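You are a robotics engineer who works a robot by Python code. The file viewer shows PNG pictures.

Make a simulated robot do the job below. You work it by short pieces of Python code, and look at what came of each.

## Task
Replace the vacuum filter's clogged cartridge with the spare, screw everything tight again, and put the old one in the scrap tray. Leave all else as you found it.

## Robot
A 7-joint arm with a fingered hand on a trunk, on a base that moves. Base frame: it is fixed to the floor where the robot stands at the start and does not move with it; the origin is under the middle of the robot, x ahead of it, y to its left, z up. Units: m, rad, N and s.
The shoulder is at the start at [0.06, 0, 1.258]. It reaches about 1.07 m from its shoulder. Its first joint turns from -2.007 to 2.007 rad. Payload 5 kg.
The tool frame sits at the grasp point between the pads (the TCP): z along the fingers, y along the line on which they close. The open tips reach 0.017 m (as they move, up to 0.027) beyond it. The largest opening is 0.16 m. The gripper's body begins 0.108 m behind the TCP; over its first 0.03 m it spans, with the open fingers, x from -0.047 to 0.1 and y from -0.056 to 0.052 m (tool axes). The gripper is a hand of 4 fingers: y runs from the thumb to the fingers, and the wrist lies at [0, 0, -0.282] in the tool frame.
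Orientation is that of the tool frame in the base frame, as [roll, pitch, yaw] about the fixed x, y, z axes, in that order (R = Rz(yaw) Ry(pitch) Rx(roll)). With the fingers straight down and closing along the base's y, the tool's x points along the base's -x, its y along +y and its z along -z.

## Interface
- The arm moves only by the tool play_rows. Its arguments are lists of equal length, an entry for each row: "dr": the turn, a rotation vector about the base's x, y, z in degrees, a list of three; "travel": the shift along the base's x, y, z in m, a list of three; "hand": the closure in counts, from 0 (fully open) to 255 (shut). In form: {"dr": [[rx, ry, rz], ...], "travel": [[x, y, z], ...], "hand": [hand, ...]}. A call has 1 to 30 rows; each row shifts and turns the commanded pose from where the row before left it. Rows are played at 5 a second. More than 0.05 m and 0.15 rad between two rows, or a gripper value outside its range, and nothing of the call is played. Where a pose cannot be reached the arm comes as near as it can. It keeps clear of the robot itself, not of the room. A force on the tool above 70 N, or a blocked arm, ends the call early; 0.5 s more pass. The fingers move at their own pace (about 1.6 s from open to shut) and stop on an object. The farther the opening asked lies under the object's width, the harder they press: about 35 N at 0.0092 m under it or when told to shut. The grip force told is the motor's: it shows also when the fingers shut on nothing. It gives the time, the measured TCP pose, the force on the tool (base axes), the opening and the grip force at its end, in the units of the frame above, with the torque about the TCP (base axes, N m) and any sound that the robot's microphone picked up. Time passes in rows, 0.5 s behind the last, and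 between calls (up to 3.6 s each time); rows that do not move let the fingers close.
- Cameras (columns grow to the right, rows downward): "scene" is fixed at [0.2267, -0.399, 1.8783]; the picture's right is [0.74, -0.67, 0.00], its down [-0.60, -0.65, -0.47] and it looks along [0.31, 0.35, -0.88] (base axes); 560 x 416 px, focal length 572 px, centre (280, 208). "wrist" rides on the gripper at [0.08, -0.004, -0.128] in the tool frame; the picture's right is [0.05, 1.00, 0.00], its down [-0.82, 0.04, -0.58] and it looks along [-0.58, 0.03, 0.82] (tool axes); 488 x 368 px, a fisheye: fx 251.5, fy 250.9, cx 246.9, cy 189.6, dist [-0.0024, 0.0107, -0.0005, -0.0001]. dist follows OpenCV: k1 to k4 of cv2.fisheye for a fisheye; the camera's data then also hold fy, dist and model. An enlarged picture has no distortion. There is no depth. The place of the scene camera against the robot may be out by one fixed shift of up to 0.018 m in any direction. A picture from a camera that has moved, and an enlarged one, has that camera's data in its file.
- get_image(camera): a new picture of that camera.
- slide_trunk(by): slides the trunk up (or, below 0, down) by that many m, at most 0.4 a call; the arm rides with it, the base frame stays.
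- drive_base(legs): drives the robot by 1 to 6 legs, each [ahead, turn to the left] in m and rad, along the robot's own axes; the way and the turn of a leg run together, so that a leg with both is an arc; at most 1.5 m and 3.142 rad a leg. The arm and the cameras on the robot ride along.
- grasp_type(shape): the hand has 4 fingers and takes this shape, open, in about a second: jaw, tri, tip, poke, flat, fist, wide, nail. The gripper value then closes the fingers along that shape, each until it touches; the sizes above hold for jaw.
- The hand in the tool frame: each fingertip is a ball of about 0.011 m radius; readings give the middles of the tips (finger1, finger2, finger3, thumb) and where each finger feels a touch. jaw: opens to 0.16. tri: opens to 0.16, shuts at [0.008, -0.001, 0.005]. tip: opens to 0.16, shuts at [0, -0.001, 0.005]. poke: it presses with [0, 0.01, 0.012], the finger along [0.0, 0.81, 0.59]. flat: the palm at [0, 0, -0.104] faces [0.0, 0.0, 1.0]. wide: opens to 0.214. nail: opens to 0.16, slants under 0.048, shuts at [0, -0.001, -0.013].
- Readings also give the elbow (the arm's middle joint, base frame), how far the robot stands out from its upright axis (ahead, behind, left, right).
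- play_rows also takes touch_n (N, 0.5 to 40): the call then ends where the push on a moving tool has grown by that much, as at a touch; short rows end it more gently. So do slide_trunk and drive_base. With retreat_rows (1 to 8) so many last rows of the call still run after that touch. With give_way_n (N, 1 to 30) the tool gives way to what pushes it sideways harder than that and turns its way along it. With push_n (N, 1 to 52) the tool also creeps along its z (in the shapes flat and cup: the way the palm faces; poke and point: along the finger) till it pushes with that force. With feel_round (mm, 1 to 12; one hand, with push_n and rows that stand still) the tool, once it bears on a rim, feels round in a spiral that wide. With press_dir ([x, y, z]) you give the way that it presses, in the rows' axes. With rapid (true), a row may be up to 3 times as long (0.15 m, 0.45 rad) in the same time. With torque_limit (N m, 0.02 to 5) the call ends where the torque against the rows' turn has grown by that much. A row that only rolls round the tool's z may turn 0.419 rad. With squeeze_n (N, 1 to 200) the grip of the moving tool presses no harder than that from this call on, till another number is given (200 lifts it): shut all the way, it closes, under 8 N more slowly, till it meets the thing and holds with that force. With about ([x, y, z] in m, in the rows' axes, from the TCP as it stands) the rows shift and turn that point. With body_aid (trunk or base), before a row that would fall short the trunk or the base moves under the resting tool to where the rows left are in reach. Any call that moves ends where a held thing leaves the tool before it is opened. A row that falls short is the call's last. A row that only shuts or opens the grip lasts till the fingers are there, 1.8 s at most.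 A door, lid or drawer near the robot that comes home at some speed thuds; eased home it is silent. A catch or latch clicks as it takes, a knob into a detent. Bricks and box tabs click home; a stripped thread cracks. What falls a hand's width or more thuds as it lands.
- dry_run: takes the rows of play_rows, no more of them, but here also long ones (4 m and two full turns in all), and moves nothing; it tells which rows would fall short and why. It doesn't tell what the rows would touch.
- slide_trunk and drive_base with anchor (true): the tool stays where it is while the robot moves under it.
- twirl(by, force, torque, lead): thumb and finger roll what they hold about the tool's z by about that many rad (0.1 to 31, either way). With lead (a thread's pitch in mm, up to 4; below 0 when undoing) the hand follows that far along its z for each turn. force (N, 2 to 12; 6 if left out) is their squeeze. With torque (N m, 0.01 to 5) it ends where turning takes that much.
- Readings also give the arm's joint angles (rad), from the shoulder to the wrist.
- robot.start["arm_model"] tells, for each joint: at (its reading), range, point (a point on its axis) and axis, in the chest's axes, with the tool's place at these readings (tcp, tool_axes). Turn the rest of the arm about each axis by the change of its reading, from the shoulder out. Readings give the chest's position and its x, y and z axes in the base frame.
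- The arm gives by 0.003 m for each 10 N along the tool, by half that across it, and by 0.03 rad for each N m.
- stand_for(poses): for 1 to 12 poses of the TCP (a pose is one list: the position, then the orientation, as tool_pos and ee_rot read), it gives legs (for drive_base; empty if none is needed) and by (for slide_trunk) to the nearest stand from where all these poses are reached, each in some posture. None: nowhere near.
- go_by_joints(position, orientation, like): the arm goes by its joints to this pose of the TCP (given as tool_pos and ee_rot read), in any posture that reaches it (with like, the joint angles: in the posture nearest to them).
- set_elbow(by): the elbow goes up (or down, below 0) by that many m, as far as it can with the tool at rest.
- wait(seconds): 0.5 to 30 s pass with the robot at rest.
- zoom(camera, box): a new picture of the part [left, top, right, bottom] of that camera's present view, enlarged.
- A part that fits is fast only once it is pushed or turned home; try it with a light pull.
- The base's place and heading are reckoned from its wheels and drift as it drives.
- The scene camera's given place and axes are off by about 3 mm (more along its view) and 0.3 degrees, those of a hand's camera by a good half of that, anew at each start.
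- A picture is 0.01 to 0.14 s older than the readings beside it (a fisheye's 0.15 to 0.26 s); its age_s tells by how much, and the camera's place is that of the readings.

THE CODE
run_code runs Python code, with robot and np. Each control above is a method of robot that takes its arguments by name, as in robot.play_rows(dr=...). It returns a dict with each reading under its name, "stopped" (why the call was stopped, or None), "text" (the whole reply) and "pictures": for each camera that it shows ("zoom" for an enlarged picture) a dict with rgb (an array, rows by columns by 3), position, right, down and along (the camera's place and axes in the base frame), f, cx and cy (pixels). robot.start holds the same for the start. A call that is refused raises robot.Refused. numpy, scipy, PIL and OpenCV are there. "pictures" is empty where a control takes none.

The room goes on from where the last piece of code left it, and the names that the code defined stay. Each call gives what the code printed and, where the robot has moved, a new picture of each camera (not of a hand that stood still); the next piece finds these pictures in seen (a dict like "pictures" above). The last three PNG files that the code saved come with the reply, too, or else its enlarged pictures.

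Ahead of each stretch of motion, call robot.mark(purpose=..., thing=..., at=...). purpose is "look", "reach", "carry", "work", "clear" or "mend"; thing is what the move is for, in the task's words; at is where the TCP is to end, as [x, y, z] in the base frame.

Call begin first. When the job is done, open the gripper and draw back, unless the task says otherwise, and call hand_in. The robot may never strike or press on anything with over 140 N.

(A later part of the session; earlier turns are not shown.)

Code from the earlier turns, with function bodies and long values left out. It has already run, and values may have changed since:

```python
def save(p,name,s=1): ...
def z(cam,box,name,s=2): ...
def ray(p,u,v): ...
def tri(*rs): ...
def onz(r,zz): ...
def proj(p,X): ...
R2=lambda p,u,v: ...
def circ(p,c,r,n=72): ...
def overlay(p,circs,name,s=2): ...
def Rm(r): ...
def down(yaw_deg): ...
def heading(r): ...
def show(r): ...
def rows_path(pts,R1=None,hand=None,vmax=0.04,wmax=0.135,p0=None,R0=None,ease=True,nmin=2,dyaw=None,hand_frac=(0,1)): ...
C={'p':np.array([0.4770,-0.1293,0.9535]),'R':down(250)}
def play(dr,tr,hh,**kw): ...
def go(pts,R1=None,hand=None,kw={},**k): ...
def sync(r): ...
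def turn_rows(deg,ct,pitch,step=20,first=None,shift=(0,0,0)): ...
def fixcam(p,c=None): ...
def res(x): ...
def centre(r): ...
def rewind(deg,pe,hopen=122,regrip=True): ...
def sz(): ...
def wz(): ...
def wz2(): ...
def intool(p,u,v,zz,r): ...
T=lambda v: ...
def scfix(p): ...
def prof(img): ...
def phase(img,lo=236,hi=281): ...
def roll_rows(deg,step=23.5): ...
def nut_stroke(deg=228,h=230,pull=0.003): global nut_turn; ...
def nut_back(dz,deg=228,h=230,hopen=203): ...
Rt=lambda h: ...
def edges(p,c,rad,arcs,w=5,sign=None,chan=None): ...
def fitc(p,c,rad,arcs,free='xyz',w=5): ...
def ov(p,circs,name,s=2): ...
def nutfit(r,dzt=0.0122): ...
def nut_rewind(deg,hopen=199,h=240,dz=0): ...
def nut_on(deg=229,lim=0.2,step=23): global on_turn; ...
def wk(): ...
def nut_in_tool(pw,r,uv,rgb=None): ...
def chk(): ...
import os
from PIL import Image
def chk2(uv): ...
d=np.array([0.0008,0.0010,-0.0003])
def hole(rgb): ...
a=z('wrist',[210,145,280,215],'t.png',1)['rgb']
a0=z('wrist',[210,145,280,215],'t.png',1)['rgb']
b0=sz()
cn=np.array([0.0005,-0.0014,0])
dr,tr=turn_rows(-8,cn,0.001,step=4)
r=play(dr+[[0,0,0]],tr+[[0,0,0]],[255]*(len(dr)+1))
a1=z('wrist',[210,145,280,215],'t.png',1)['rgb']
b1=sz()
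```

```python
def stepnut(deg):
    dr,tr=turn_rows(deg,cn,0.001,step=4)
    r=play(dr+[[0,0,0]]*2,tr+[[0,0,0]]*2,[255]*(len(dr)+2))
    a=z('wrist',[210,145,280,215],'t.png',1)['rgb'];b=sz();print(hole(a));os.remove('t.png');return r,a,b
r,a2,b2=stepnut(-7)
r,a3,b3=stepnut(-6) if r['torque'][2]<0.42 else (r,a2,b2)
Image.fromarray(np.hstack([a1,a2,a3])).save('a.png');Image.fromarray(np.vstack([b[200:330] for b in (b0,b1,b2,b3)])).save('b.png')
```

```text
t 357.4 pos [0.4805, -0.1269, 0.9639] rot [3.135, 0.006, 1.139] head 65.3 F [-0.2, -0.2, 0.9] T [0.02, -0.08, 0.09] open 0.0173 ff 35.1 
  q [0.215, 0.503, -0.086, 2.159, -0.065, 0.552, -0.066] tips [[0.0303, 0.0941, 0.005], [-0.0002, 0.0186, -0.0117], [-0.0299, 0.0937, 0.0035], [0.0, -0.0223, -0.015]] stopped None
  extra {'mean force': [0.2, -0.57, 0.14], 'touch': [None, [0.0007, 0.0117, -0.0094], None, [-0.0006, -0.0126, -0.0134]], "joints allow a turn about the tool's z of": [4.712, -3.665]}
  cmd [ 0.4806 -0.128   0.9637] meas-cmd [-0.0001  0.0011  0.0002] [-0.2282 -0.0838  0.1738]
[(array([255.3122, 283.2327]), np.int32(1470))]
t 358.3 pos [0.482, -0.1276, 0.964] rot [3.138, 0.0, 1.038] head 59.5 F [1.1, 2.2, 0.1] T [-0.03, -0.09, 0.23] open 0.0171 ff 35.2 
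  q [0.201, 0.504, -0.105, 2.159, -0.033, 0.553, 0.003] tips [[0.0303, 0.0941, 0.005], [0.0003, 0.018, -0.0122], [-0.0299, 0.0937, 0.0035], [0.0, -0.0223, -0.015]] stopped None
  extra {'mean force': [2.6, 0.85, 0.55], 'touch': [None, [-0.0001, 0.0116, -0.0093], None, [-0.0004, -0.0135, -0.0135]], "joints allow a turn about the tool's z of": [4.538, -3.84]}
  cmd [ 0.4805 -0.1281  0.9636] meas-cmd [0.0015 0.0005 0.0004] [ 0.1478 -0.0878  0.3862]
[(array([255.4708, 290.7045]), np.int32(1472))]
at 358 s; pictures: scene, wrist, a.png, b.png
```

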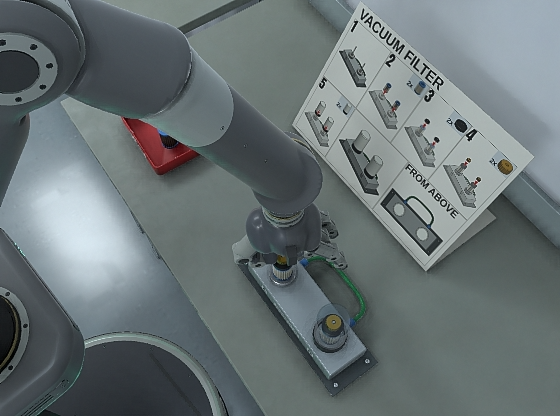

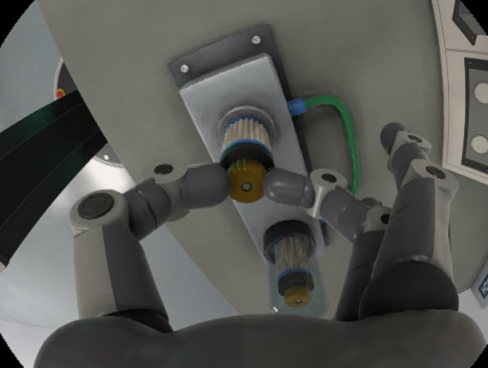

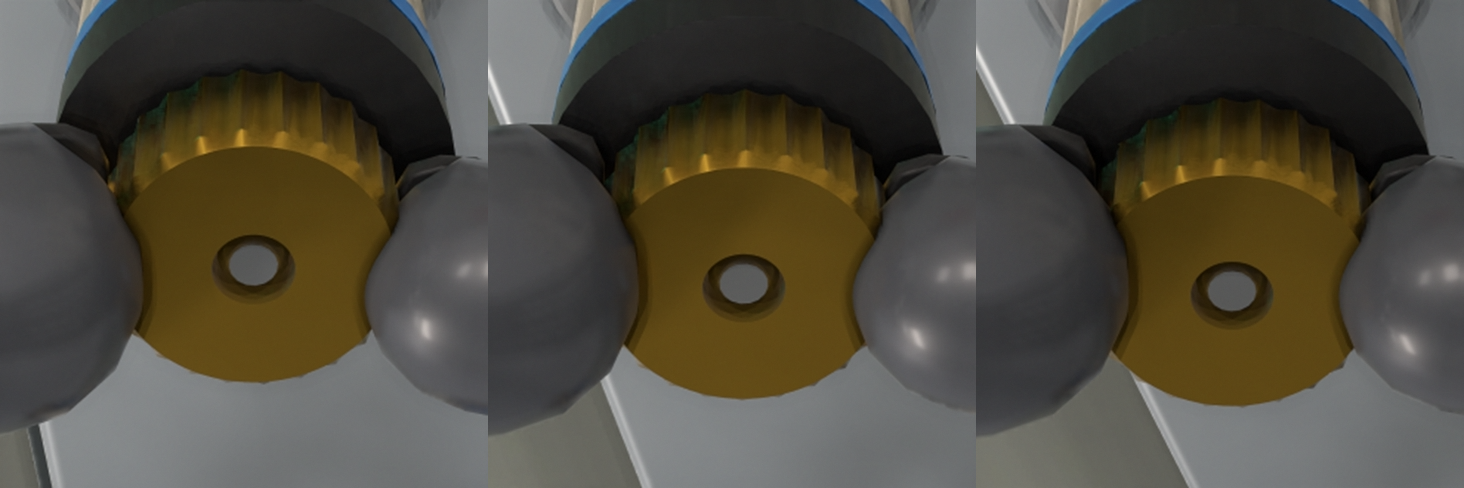

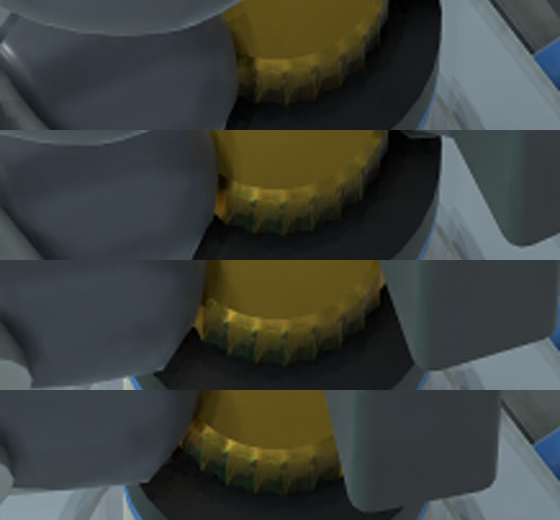

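```python
def stepnut(deg,sx=0):
    sh=C['R'].apply([sx,0,0]);sh[2]=0
    dr,tr=turn_rows(deg,cn,0.001,step=4,shift=sh)
    r=play(dr+[[0,0,0]]*2,tr+[[0,0,0]]*2,[255]*(len(dr)+2))
    a=z('wrist',[210,145,280,215],'t.png',1)['rgb'];b=sz();print(hole(a),'F tool',Rm(r).inv().apply(r['mean force']));os.remove('t.png');return r,a,b
cn=np.array([0,-0.0014,0])
r,a4,b4=stepnut(-5,-0.0013)
Image.fromarray(np.hstack([a3,a4])).save('a.png');Image.fromarray(np.vstack([b[200:330] for b in (b0,b1,b2,b3,b4)])).save('b.png')
```

```text
t 359.2 pos [0.4817, -0.1281, 0.9642] rot [3.138, 0.0, 0.952] head 54.5 F [3.0, 4.0, 0.8] T [-0.05, -0.13, 0.3] open 0.0171 ff 35.3 
  q [0.182, 0.504, -0.127, 2.159, -0.012, 0.557, 0.068] tips [[0.0303, 0.0941, 0.005], [0.0003, 0.018, -0.0122], [-0.0299, 0.0937, 0.0035], [0.0, -0.0223, -0.015]] stopped None
  extra {'mean force': [3.07, 2.88, 0.01], 'touch': [None, [-0.0006, 0.0108, -0.0081], None, [0.0001, -0.0124, -0.0148]], "joints allow a turn about the tool's z of": [4.538, -3.84]}
  cmd [ 0.4798 -0.1293  0.9636] meas-cmd [0.0019 0.0012 0.0006] [ 0.1396 -0.1003  0.4588]
[(array([254.9621, 285.3976]), np.int32(1479))] F tool [ 4.1268  0.8302 -0.007 ]
at 359 s; pictures: scene, wrist, a.png, b.png
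```

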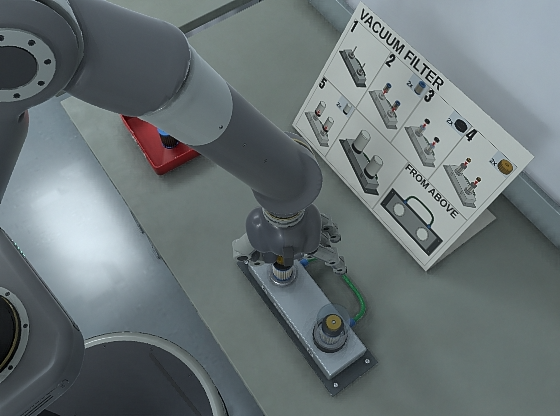

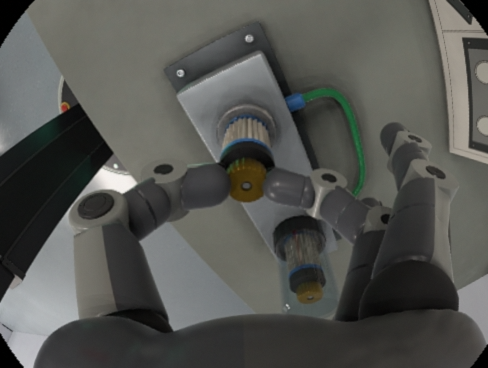

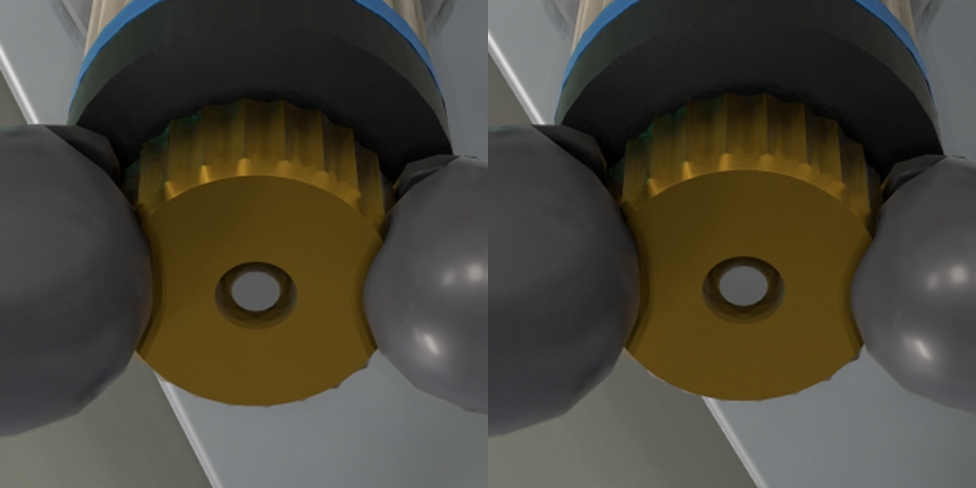

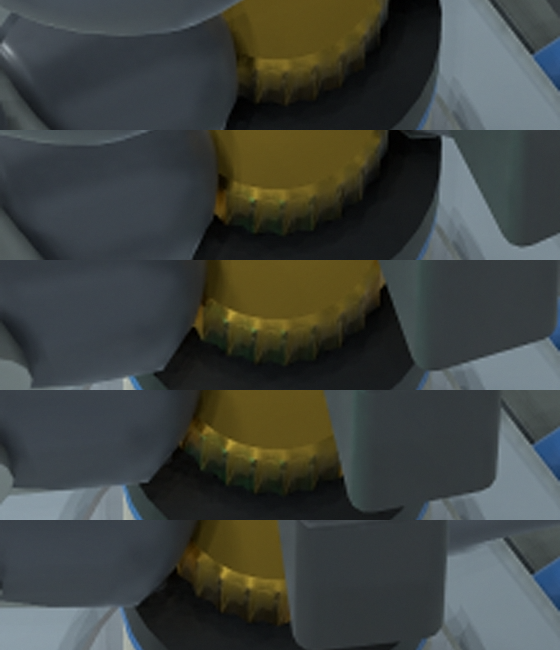

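```python
r,a5,b5=stepnut(-6,-0.0008)
Image.fromarray(np.hstack([a3,a4,a5])).save('a.png');Image.fromarray(np.vstack([b[200:330] for b in (b3,b4,b5)])).save('b.png')
```

```text
t 360.1 pos [0.4804, -0.1283, 0.9631] rot [3.137, -0.001, 0.849] head 48.6 F [4.3, 5.7, 0.7] T [-0.05, -0.07, 0.3] open 0.0171 ff 35.2 
  q [0.162, 0.506, -0.152, 2.159, 0.017, 0.559, 0.143] tips [[0.0303, 0.0941, 0.005], [0.0003, 0.018, -0.0122], [-0.0299, 0.0937, 0.0035], [-0.0008, -0.0221, -0.0138]] stopped None
  extra {'mean force': [4.79, 5.39, 0.28], 'touch': [None, [-0.002, 0.0107, -0.009], None, [0.0002, -0.0131, -0.0131]], "joints allow a turn about the tool's z of": [4.363, -4.014]}
  cmd [ 0.4792 -0.13    0.9636] meas-cmd [ 0.0012  0.0017 -0.0005] [ 0.1332 -0.1951  0.5574]
[(array([254.6676, 279.4903]), np.int32(1501))] F tool [ 7.211   0.0354 -0.2726]
at 360 s; pictures: scene, wrist, a.png, b.png
```

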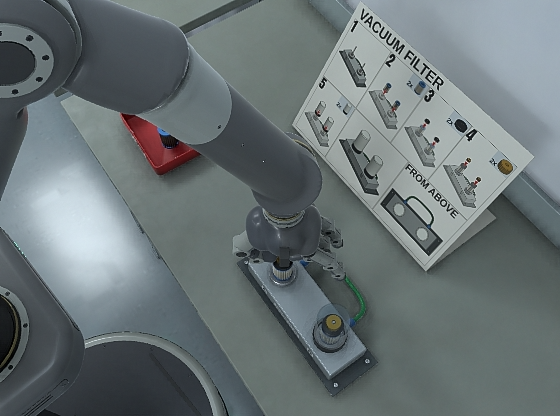

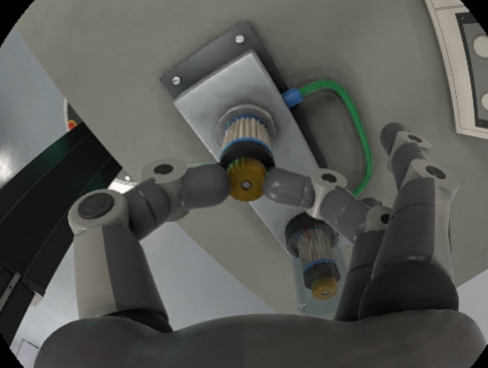

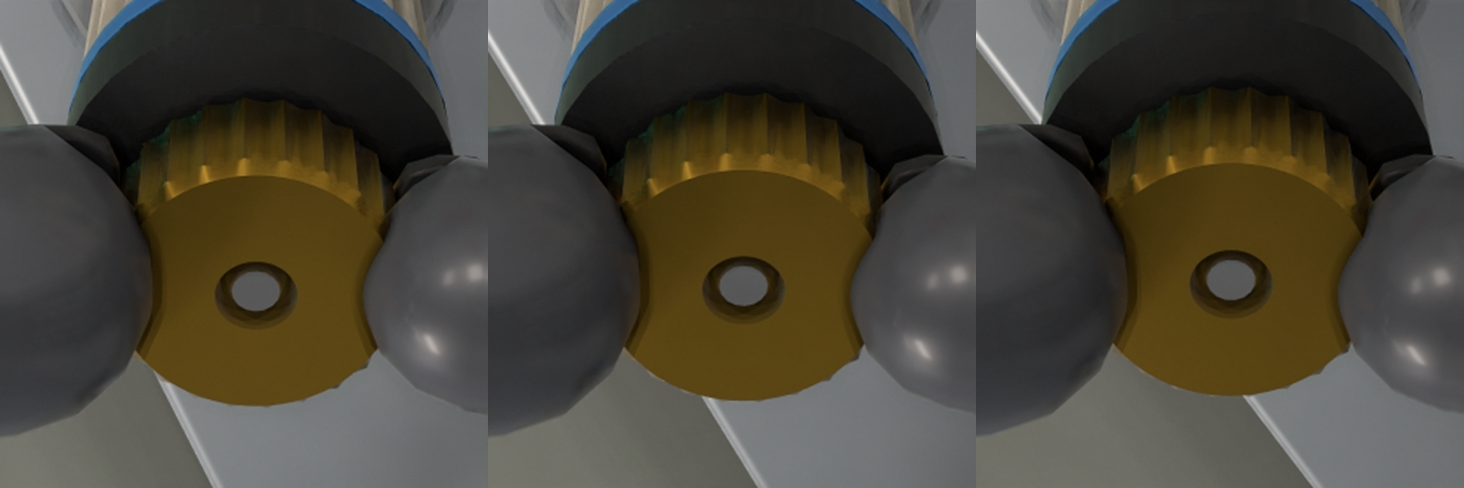

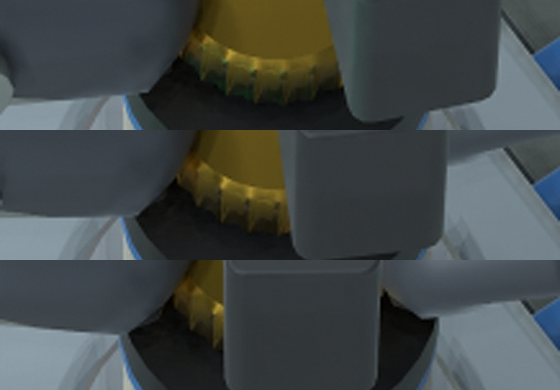

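```python
r,a6,b6=stepnut(-5,0)
Image.fromarray(np.hstack([a4,a5,a6])).save('a.png');os.remove('b.png')
```

```text
t 361.0 pos [0.4803, -0.1284, 0.9631] rot [3.132, 0.003, 0.762] head 43.7 F [3.2, 2.8, 0.4] T [-0.04, -0.07, 0.26] open 0.0171 ff 35.2 
  q [0.134, 0.508, -0.18, 2.161, 0.035, 0.557, 0.22] tips [[0.0303, 0.0941, 0.005], [0.0003, 0.018, -0.0122], [-0.0299, 0.0937, 0.0035], [0.0, -0.0228, -0.0152]] stopped None
  extra {'mean force': [3.1, 4.49, 0.41], 'touch': [None, [-0.0018, 0.0105, -0.0088], None, [0.0014, -0.0126, -0.013]], "joints allow a turn about the tool's z of": [4.363, -4.014]}
  cmd [ 0.4791 -0.1301  0.9636] meas-cmd [ 0.0012  0.0017 -0.0005] [-0.2499 -0.2361  0.5736]
[(array([254.1023, 280.2988]), np.int32(1496))] F tool [ 5.3412 -1.104  -0.4366]
at 361 s; pictures: scene, wrist, a.png
```

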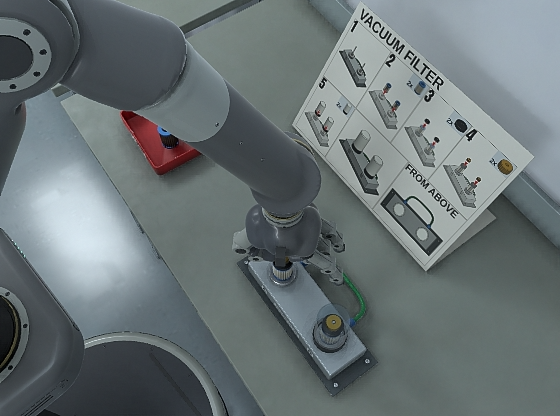

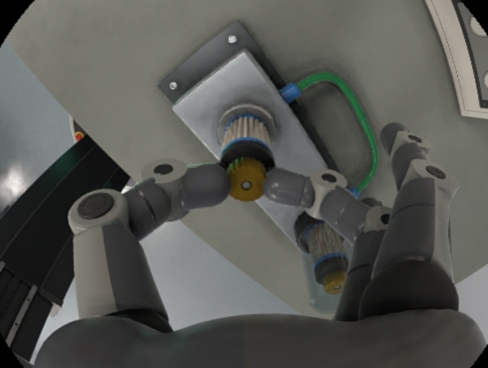

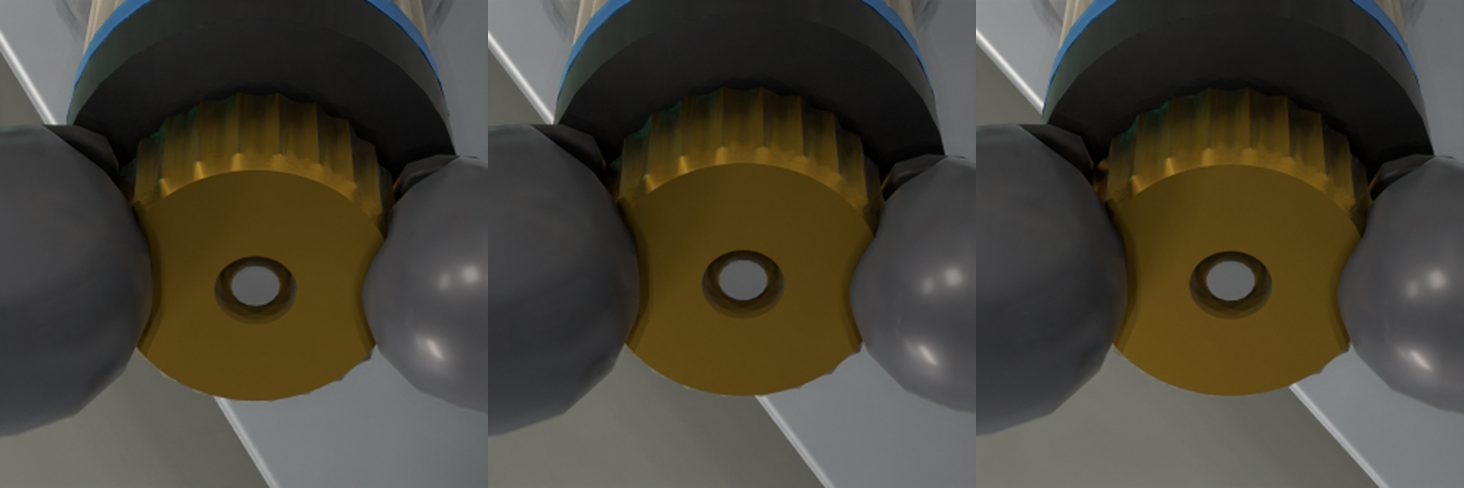

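```python
r,a7,b7=stepnut(-7,0.0003)
Image.fromarray(np.hstack([a5,a6,a7])).save('a.png')
```

```text
t 361.9 pos [0.4803, -0.1285, 0.9631] rot [3.133, 0.0, 0.639] head 36.6 F [3.0, 3.2, -0.6] T [-0.01, -0.05, 0.37] open 0.017 ff 35.3 
  q [0.106, 0.51, -0.209, 2.161, 0.068, 0.559, 0.312] tips [[0.0303, 0.0941, 0.005], [0.0003, 0.018, -0.0122], [-0.0299, 0.0937, 0.0035], [-0.0005, -0.0222, -0.0141]] stopped None
  extra {'mean force': [3.3, 3.58, 0.15], 'touch': [None, [-0.0008, 0.0108, -0.009], None, [0.0014, -0.0125, -0.0135]], "joints allow a turn about the tool's z of": [4.189, -4.189]}
  cmd [ 0.4792 -0.13    0.9636] meas-cmd [ 0.0011  0.0015 -0.0005] [-0.1289 -0.3082  0.5256]
[(array([254.4904, 279.4983]), np.int32(1507))] F tool [ 4.784  -0.9042 -0.1578]
at 362 s; pictures: scene, wrist, a.png
```

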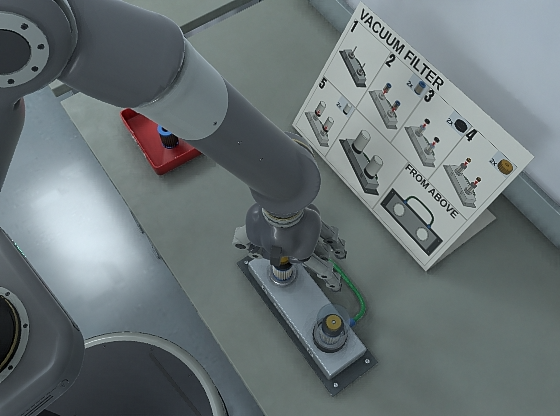

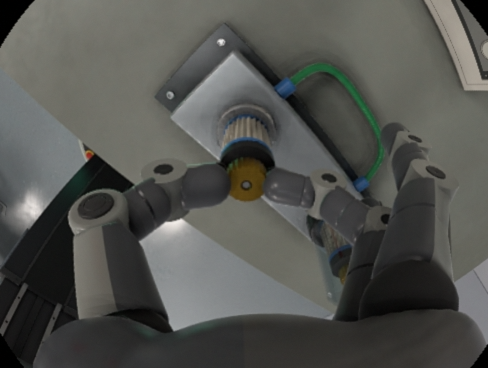

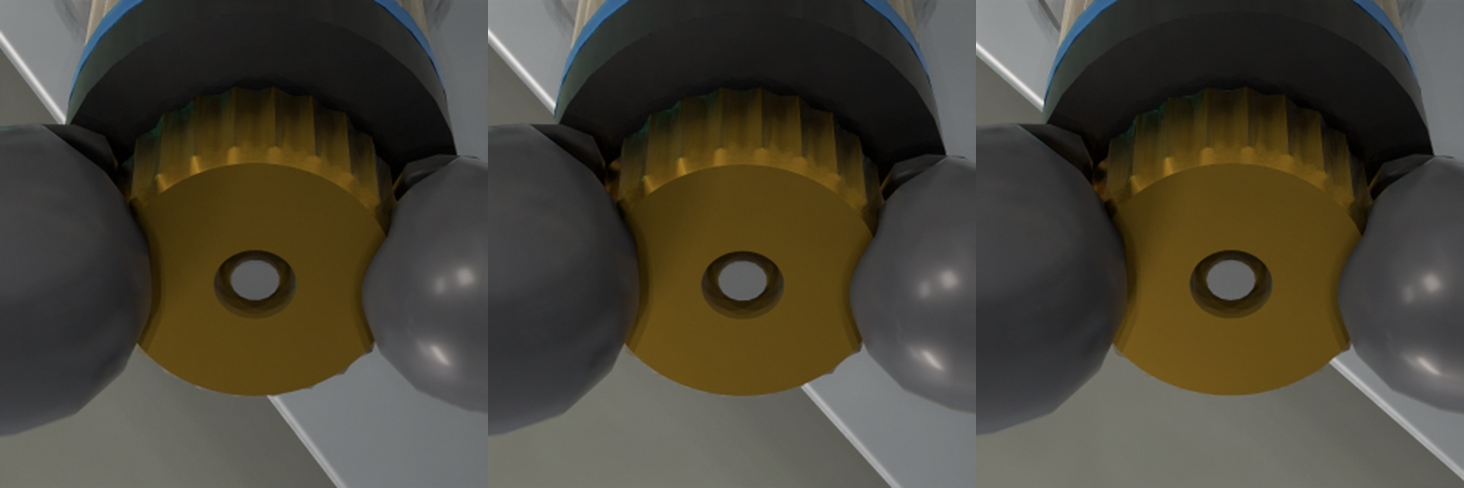

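```python
r,a8,b8=stepnut(-8,0.0002)
Image.fromarray(np.hstack([a6,a7,a8])).save('a.png')
```

```text
t 362.8 pos [0.48, -0.1288, 0.9635] rot [3.133, -0.001, 0.505] head 28.9 F [2.7, 3.7, -0.4] T [-0.06, -0.04, 0.32] open 0.0168 ff 35.2 
  q [0.079, 0.511, -0.243, 2.161, 0.103, 0.564, 0.412] tips [[0.0303, 0.0941, 0.005], [0.0003, 0.018, -0.0122], [-0.0299, 0.0937, 0.0035], [-0.0005, -0.0222, -0.0141]] stopped None
  extra {'mean force': [2.9, 2.69, -0.01], 'touch': [None, [-0.0013, 0.0109, -0.0096], None, [0.0006, -0.0131, -0.0127]], "joints allow a turn about the tool's z of": [4.014, -4.363]}
  cmd [ 0.4792 -0.13    0.9636] meas-cmd [ 0.0008  0.0012 -0.0001] [-0.1423 -0.3381  0.8478]
[(array([252.7237, 275.0153]), np.int32(1502))] F tool [ 3.8394 -0.9513  0.0057]
at 363 s; pictures: scene, wrist, a.png
```

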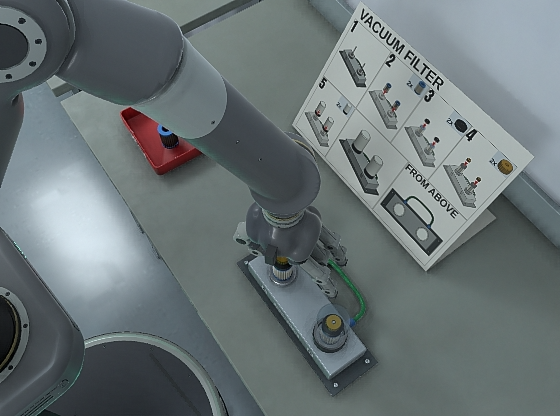

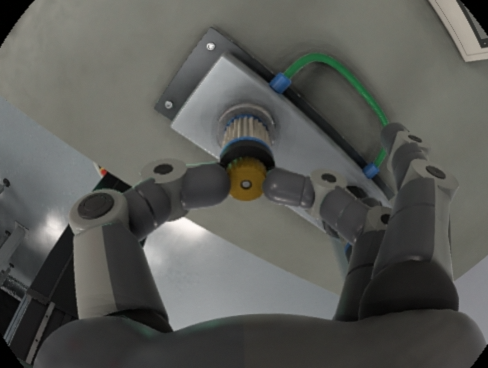

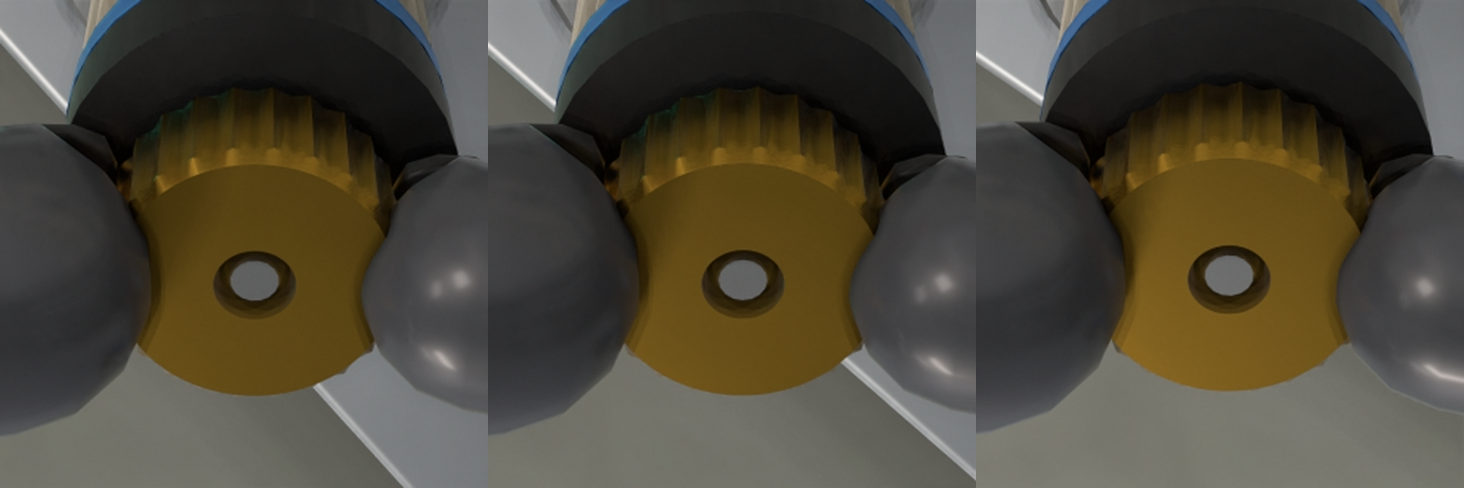

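```python
def tq(n=8):
    T=[]
    for i in range(n):
        q=robot.zoom(camera='wrist',box=[210,145,280,215])
        if 'torque' in q: T.append(q['torque'])
    return q,np.array(T)
q,T=tq(4);print(q.keys());print(q['text']);print(T)
```

```text
dict_keys(['stopped', 'text', '6.84 times; it has an f, cx and cy of its own', 'pictures'])
6.84 times; it has an f, cx and cy of its own
[]
at 363 s; pictures: 460_zoom.png, 461_zoom.png, 462_zoom.png
```

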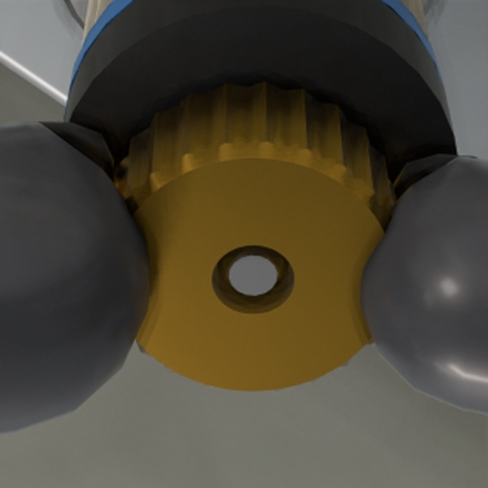

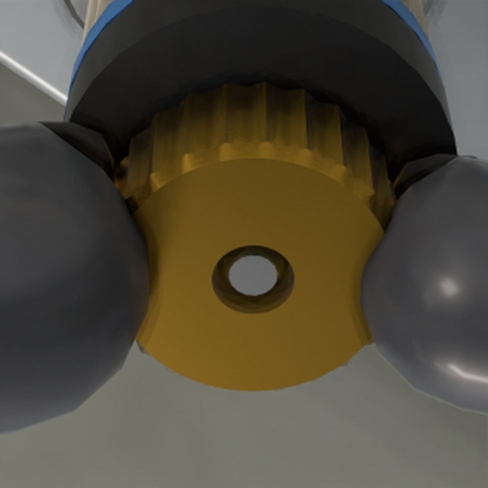

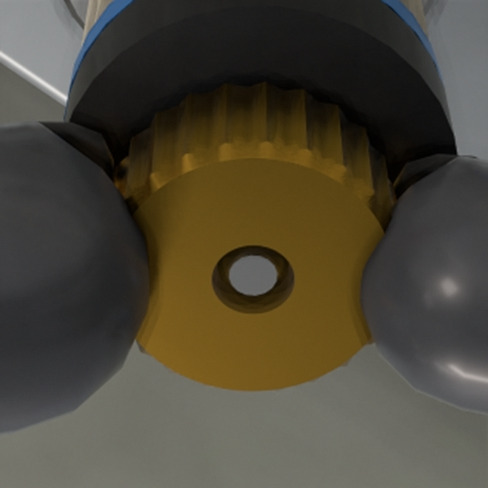

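```python
robot.mark(purpose='work',thing='brass nut',at=[0.4805,-0.1275,0.9636])
d=np.array([0.4805,-0.1277,0.9636])-C['p']
w=np.array([.14,.26,.27,.22,.11])
r=play([[0,0,0]]+[[0,0,75*x] for x in w]+[[0,0,0]],[[0,0,0]]+[[0,0,0]]*4+[d]+[[0,0,0]],[204]*7) if False else None
dr=[[0,0,0]]+[[0,0,75*x] for x in w]+[[0,0,0]]*2
tr=[[0,0,0]]*6+[d,[0,0,0]]
r=play(dr,tr,[204]*8)
a=z('wrist',[210,145,280,215],'t.png',1)['rgb'];os.remove('t.png');h=hole(a);print(h);a,t=chk2(tuple(h[0][0]));Image.fromarray(a).save('a.png')
```

```text
t 365.8 pos [0.4816, -0.1279, 0.9643] rot [3.139, 0.002, 1.798] head 103.0 F [-0.6, -0.1, -0.5] T [-0.06, -0.03, 0.02] open 0.0323 ff 0.1 
  q [0.363, 0.504, 0.079, 2.159, -0.227, 0.553, -0.588] tips [[0.0304, 0.1245, -0.0143], [0.0005, 0.0268, -0.0121], [-0.03, 0.1244, -0.0153], [0.0005, -0.0291, -0.0142]] stopped None
  extra {"joints allow a turn about the tool's z of": [5.411, -2.967]}
  cmd [ 0.4805 -0.1277  0.9636] meas-cmd [ 0.0011 -0.0002  0.0007] [ 0.0429  0.0688 -0.0692]
[(array([264.362 , 278.5669]), np.int32(1547))]
   nut in tool [ 0.001  -0.0035 -0.0117] [ 0.4779 -0.1277  0.976 ] 0.029
at 366 s; pictures: scene, wrist, a.png
```

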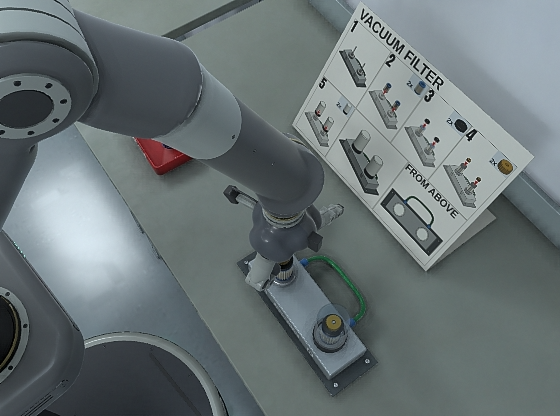

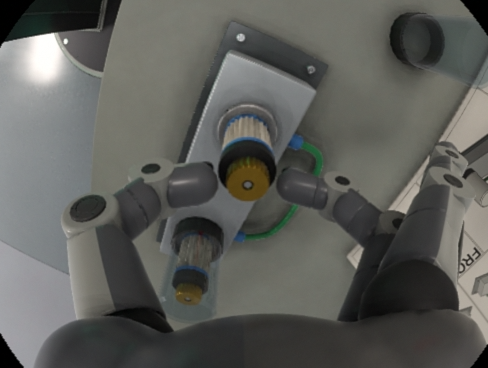

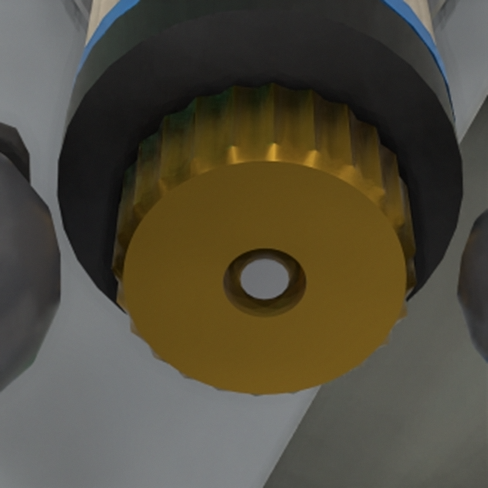

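```python
r=play([[0,0,0]]*4,[[0,0,0]]*4,[255]*4)
c0=z('wrist',[210,145,280,215],'t.png',1)['rgb'];print(hole(c0))
r,c1,_=stepnut(-10,0)
Image.fromarray(np.hstack([c0,c1])).save('a.png')
```

```text
t 368.4 pos [0.4798, -0.1269, 0.9626] rot [3.139, 0.002, 1.796] head 102.9 F [1.2, 2.3, -0.3] T [0.01, -0.01, 0.07] open 0.0166 ff 34.9 
  q [0.363, 0.506, 0.079, 2.159, -0.225, 0.552, -0.586] tips [[0.0297, 0.0959, 0.0043], [-0.0001, 0.0182, -0.0127], [-0.0296, 0.0981, 0.0032], [-0.0003, -0.0221, -0.0154]] stopped None
  extra {'mean force': [0.49, 0.05, 0.0], 'touch': [None, [-0.0012, 0.0114, -0.0121], None, [0.0007, -0.0127, -0.015]], "joints allow a turn about the tool's z of": [5.411, -2.967]}
  cmd [ 0.4805 -0.1277  0.9636] meas-cmd [-0.0007  0.0008 -0.001 ] [ 0.0429  0.0687 -0.1837]
[(array([251.7882, 289.2986]), np.int32(1544))]
t 369.7 pos [0.4795, -0.1271, 0.963] rot [3.139, 0.002, 1.638] head 93.9 F [2.1, 0.1, -0.4] T [0.06, -0.02, 0.37] open 0.0163 ff 34.6 
  q [0.33, 0.503, 0.04, 2.161, -0.183, 0.55, -0.463] tips [[0.0297, 0.0959, 0.0043], [-0.0001, 0.0182, -0.0127], [-0.0296, 0.0981, 0.0032], [-0.0003, -0.0221, -0.0154]] stopped None
  extra {'mean force': [2.99, 1.3, -1.05], 'touch': [None, [-0.0001, 0.0117, -0.0121], None, [0.0025, -0.0124, -0.014]], "joints allow a turn about the tool's z of": [5.236, -3.142]}
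  cmd [ 0.4805 -0.1279  0.9636] meas-cmd [-0.001   0.0008 -0.0006] [0.0537 0.0607 0.7635]
[(array([256.9345, 283.9993]), np.int32(1497))] F tool [1.0984 3.0678 1.0558]
at 370 s; pictures: scene, wrist, a.png
```

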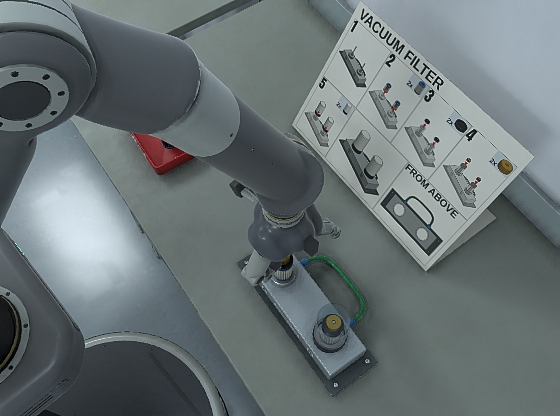

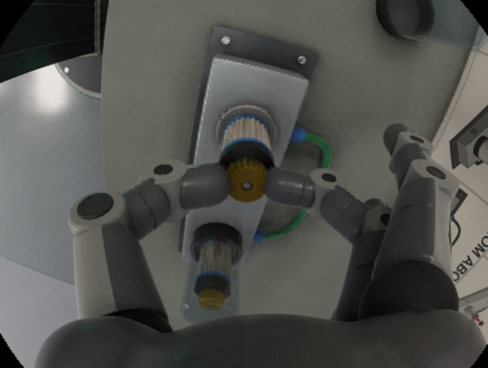

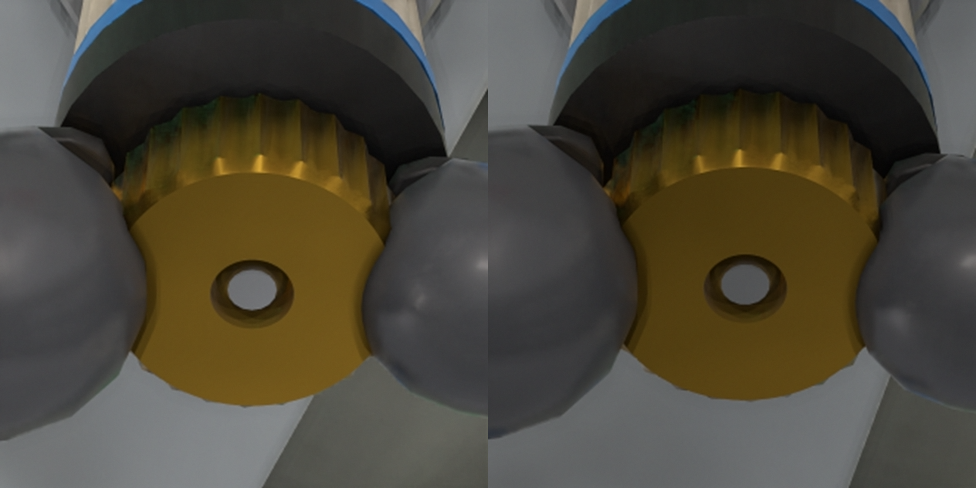

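```python
r,c2,_=stepnut(-9,-0.0003)
Image.fromarray(np.hstack([c0,c1,c2])).save('a.png')
```

```text
t 371.0 pos [0.4795, -0.1272, 0.963] rot [3.136, 0.002, 1.474] head 84.5 F [1.2, 2.8, -1.1] T [-0.01, -0.08, 0.44] open 0.0163 ff 34.7 
  q [0.297, 0.503, 0.002, 2.159, -0.141, 0.55, -0.339] tips [[0.0297, 0.0959, 0.0043], [-0.0001, 0.0182, -0.0127], [-0.0296, 0.0981, 0.0032], [-0.0003, -0.0221, -0.0154]] stopped None
  extra {'mean force': [1.71, 1.87, -1.03], 'touch': [None, [-0.0007, 0.0118, -0.0109], None, [0.002, -0.0126, -0.0142]], "joints allow a turn about the tool's z of": [5.061, -3.316]}
  cmd [ 0.4805 -0.1285  0.9635] meas-cmd [-0.001   0.0013 -0.0005] [ 0.0456 -0.1197  0.3674]
[(array([256.0854, 283.3111]), np.int32(1498))] F tool [2.0286 1.5155 1.0344]
at 371 s; pictures: scene, wrist, a.png
```

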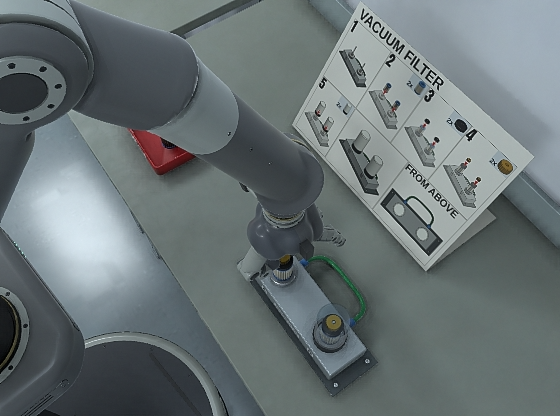

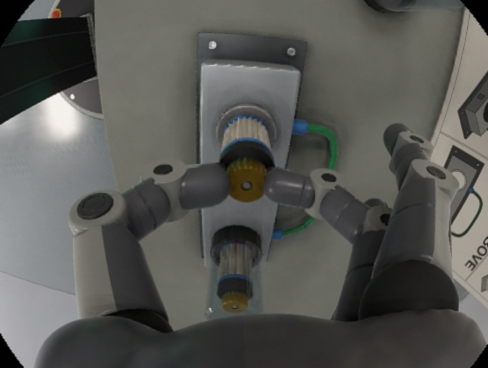

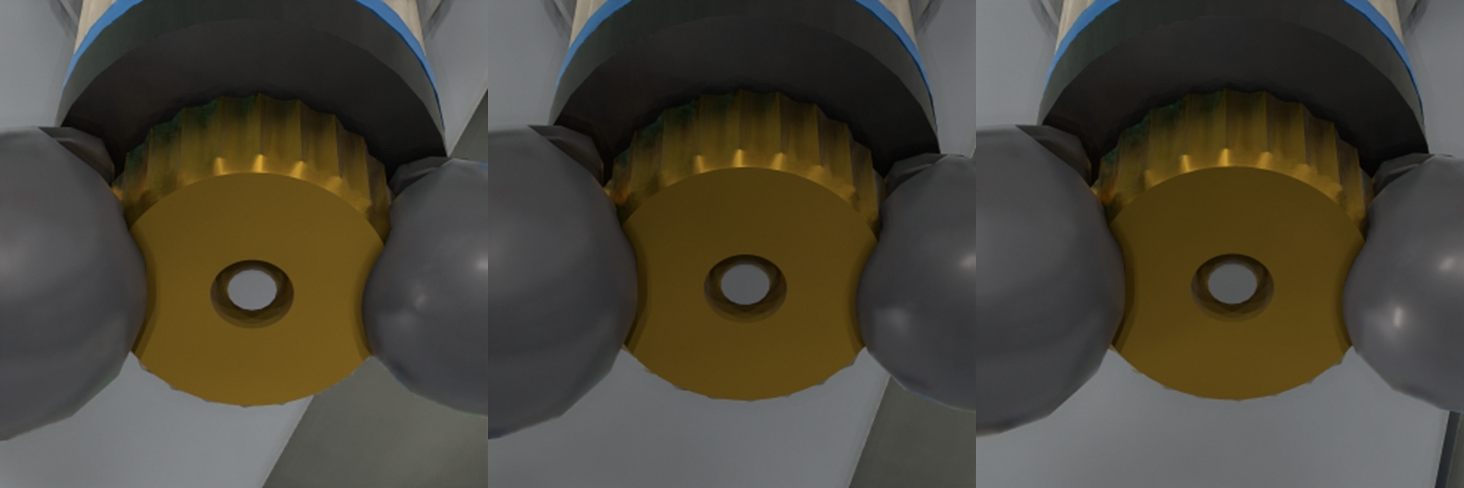

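```python
r,c3,_=stepnut(-11,-0.0003)
Image.fromarray(np.hstack([c1,c2,c3])).save('a.png')
```

```text
t 372.3 pos [0.4797, -0.1278, 0.9635] rot [3.136, -0.001, 1.291] head 74.0 F [3.7, 2.7, -0.2] T [0.01, -0.01, 0.41] open 0.0163 ff 34.6 
  q [0.257, 0.503, -0.045, 2.161, -0.093, 0.55, -0.197] tips [[0.0303, 0.0944, 0.0046], [-0.0001, 0.0182, -0.0127], [-0.0304, 0.0941, 0.0036], [-0.0003, -0.0221, -0.0154]] stopped None
  extra {'mean force': [2.84, 3.58, -0.68], 'touch': [None, [-0.0014, 0.0116, -0.0111], None, [0.0027, -0.0128, -0.0143]], "joints allow a turn about the tool's z of": [4.887, -3.491]}
  cmd [ 0.4805 -0.129   0.9635] meas-cmd [-0.0008  0.0012 -0.    ] [ 0.1873 -0.1749  0.8821]
[(array([255.5867, 279.2053]), np.int32(1505))] F tool [4.2244 1.7371 0.694 ]
at 372 s; pictures: scene, wrist, a.png
```

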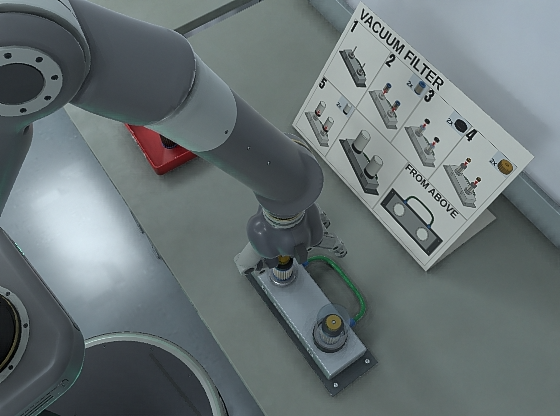

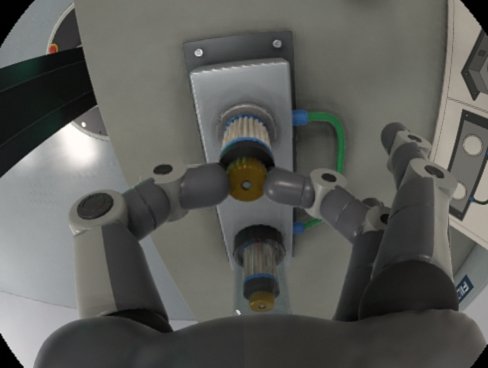

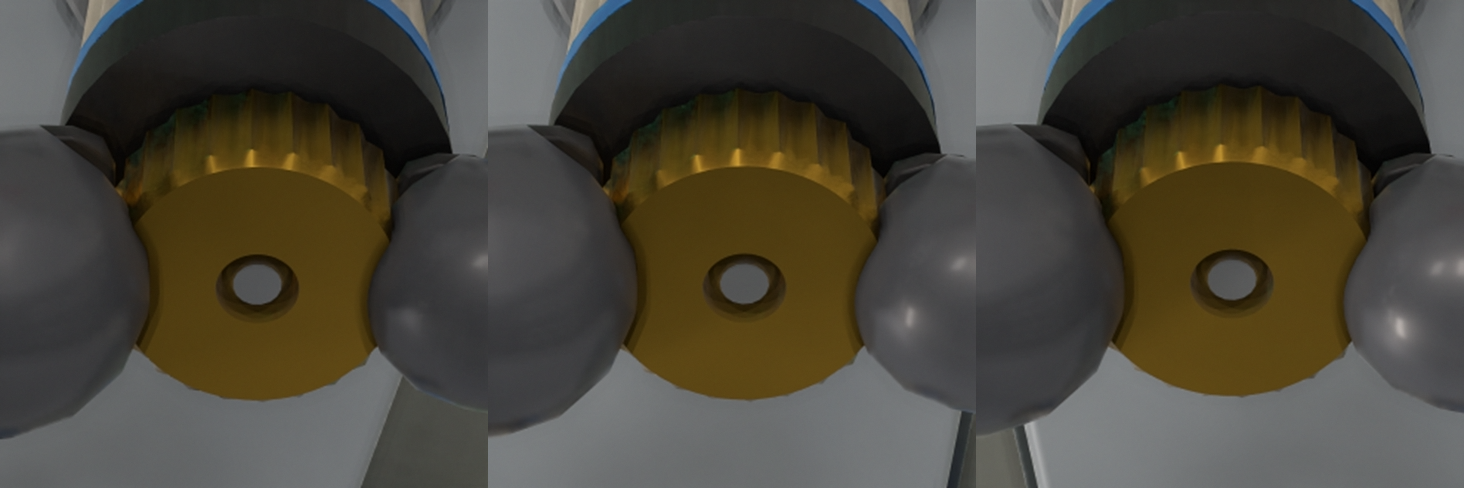

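```python
r,c4,_=stepnut(-12,-0.0001)
Image.fromarray(np.hstack([c2,c3,c4])).save('a.png')
```

```text
t 373.6 pos [0.4782, -0.1311, 0.9644] rot [3.141, -0.001, 1.074] head 61.5 F [-2.3, -3.8, -0.8] T [0.01, -0.04, 0.24] open 0.0157 ff 35.0 
  q [0.218, 0.506, -0.098, 2.159, -0.037, 0.555, -0.04] tips [[0.0303, 0.0944, 0.0046], [0.0004, 0.017, -0.0122], [-0.0304, 0.0938, 0.0046], [-0.0003, -0.0221, -0.0154]] stopped None
  extra {'mean force': [-2.56, -3.24, -0.88], 'touch': [None, [0.0019, 0.0095, -0.0105], None, [0.0028, -0.0132, -0.0145]], "joints allow a turn about the tool's z of": [4.712, -3.665]}
  cmd [ 0.4803 -0.1294  0.9635] meas-cmd [-0.0021 -0.0017  0.0009] [0.2836 0.0408 0.4487]
[(array([254.4106, 239.8638]), np.int32(1578))] F tool [-4.0693 -0.7068  0.8755]
at 374 s; pictures: scene, wrist, a.png
```

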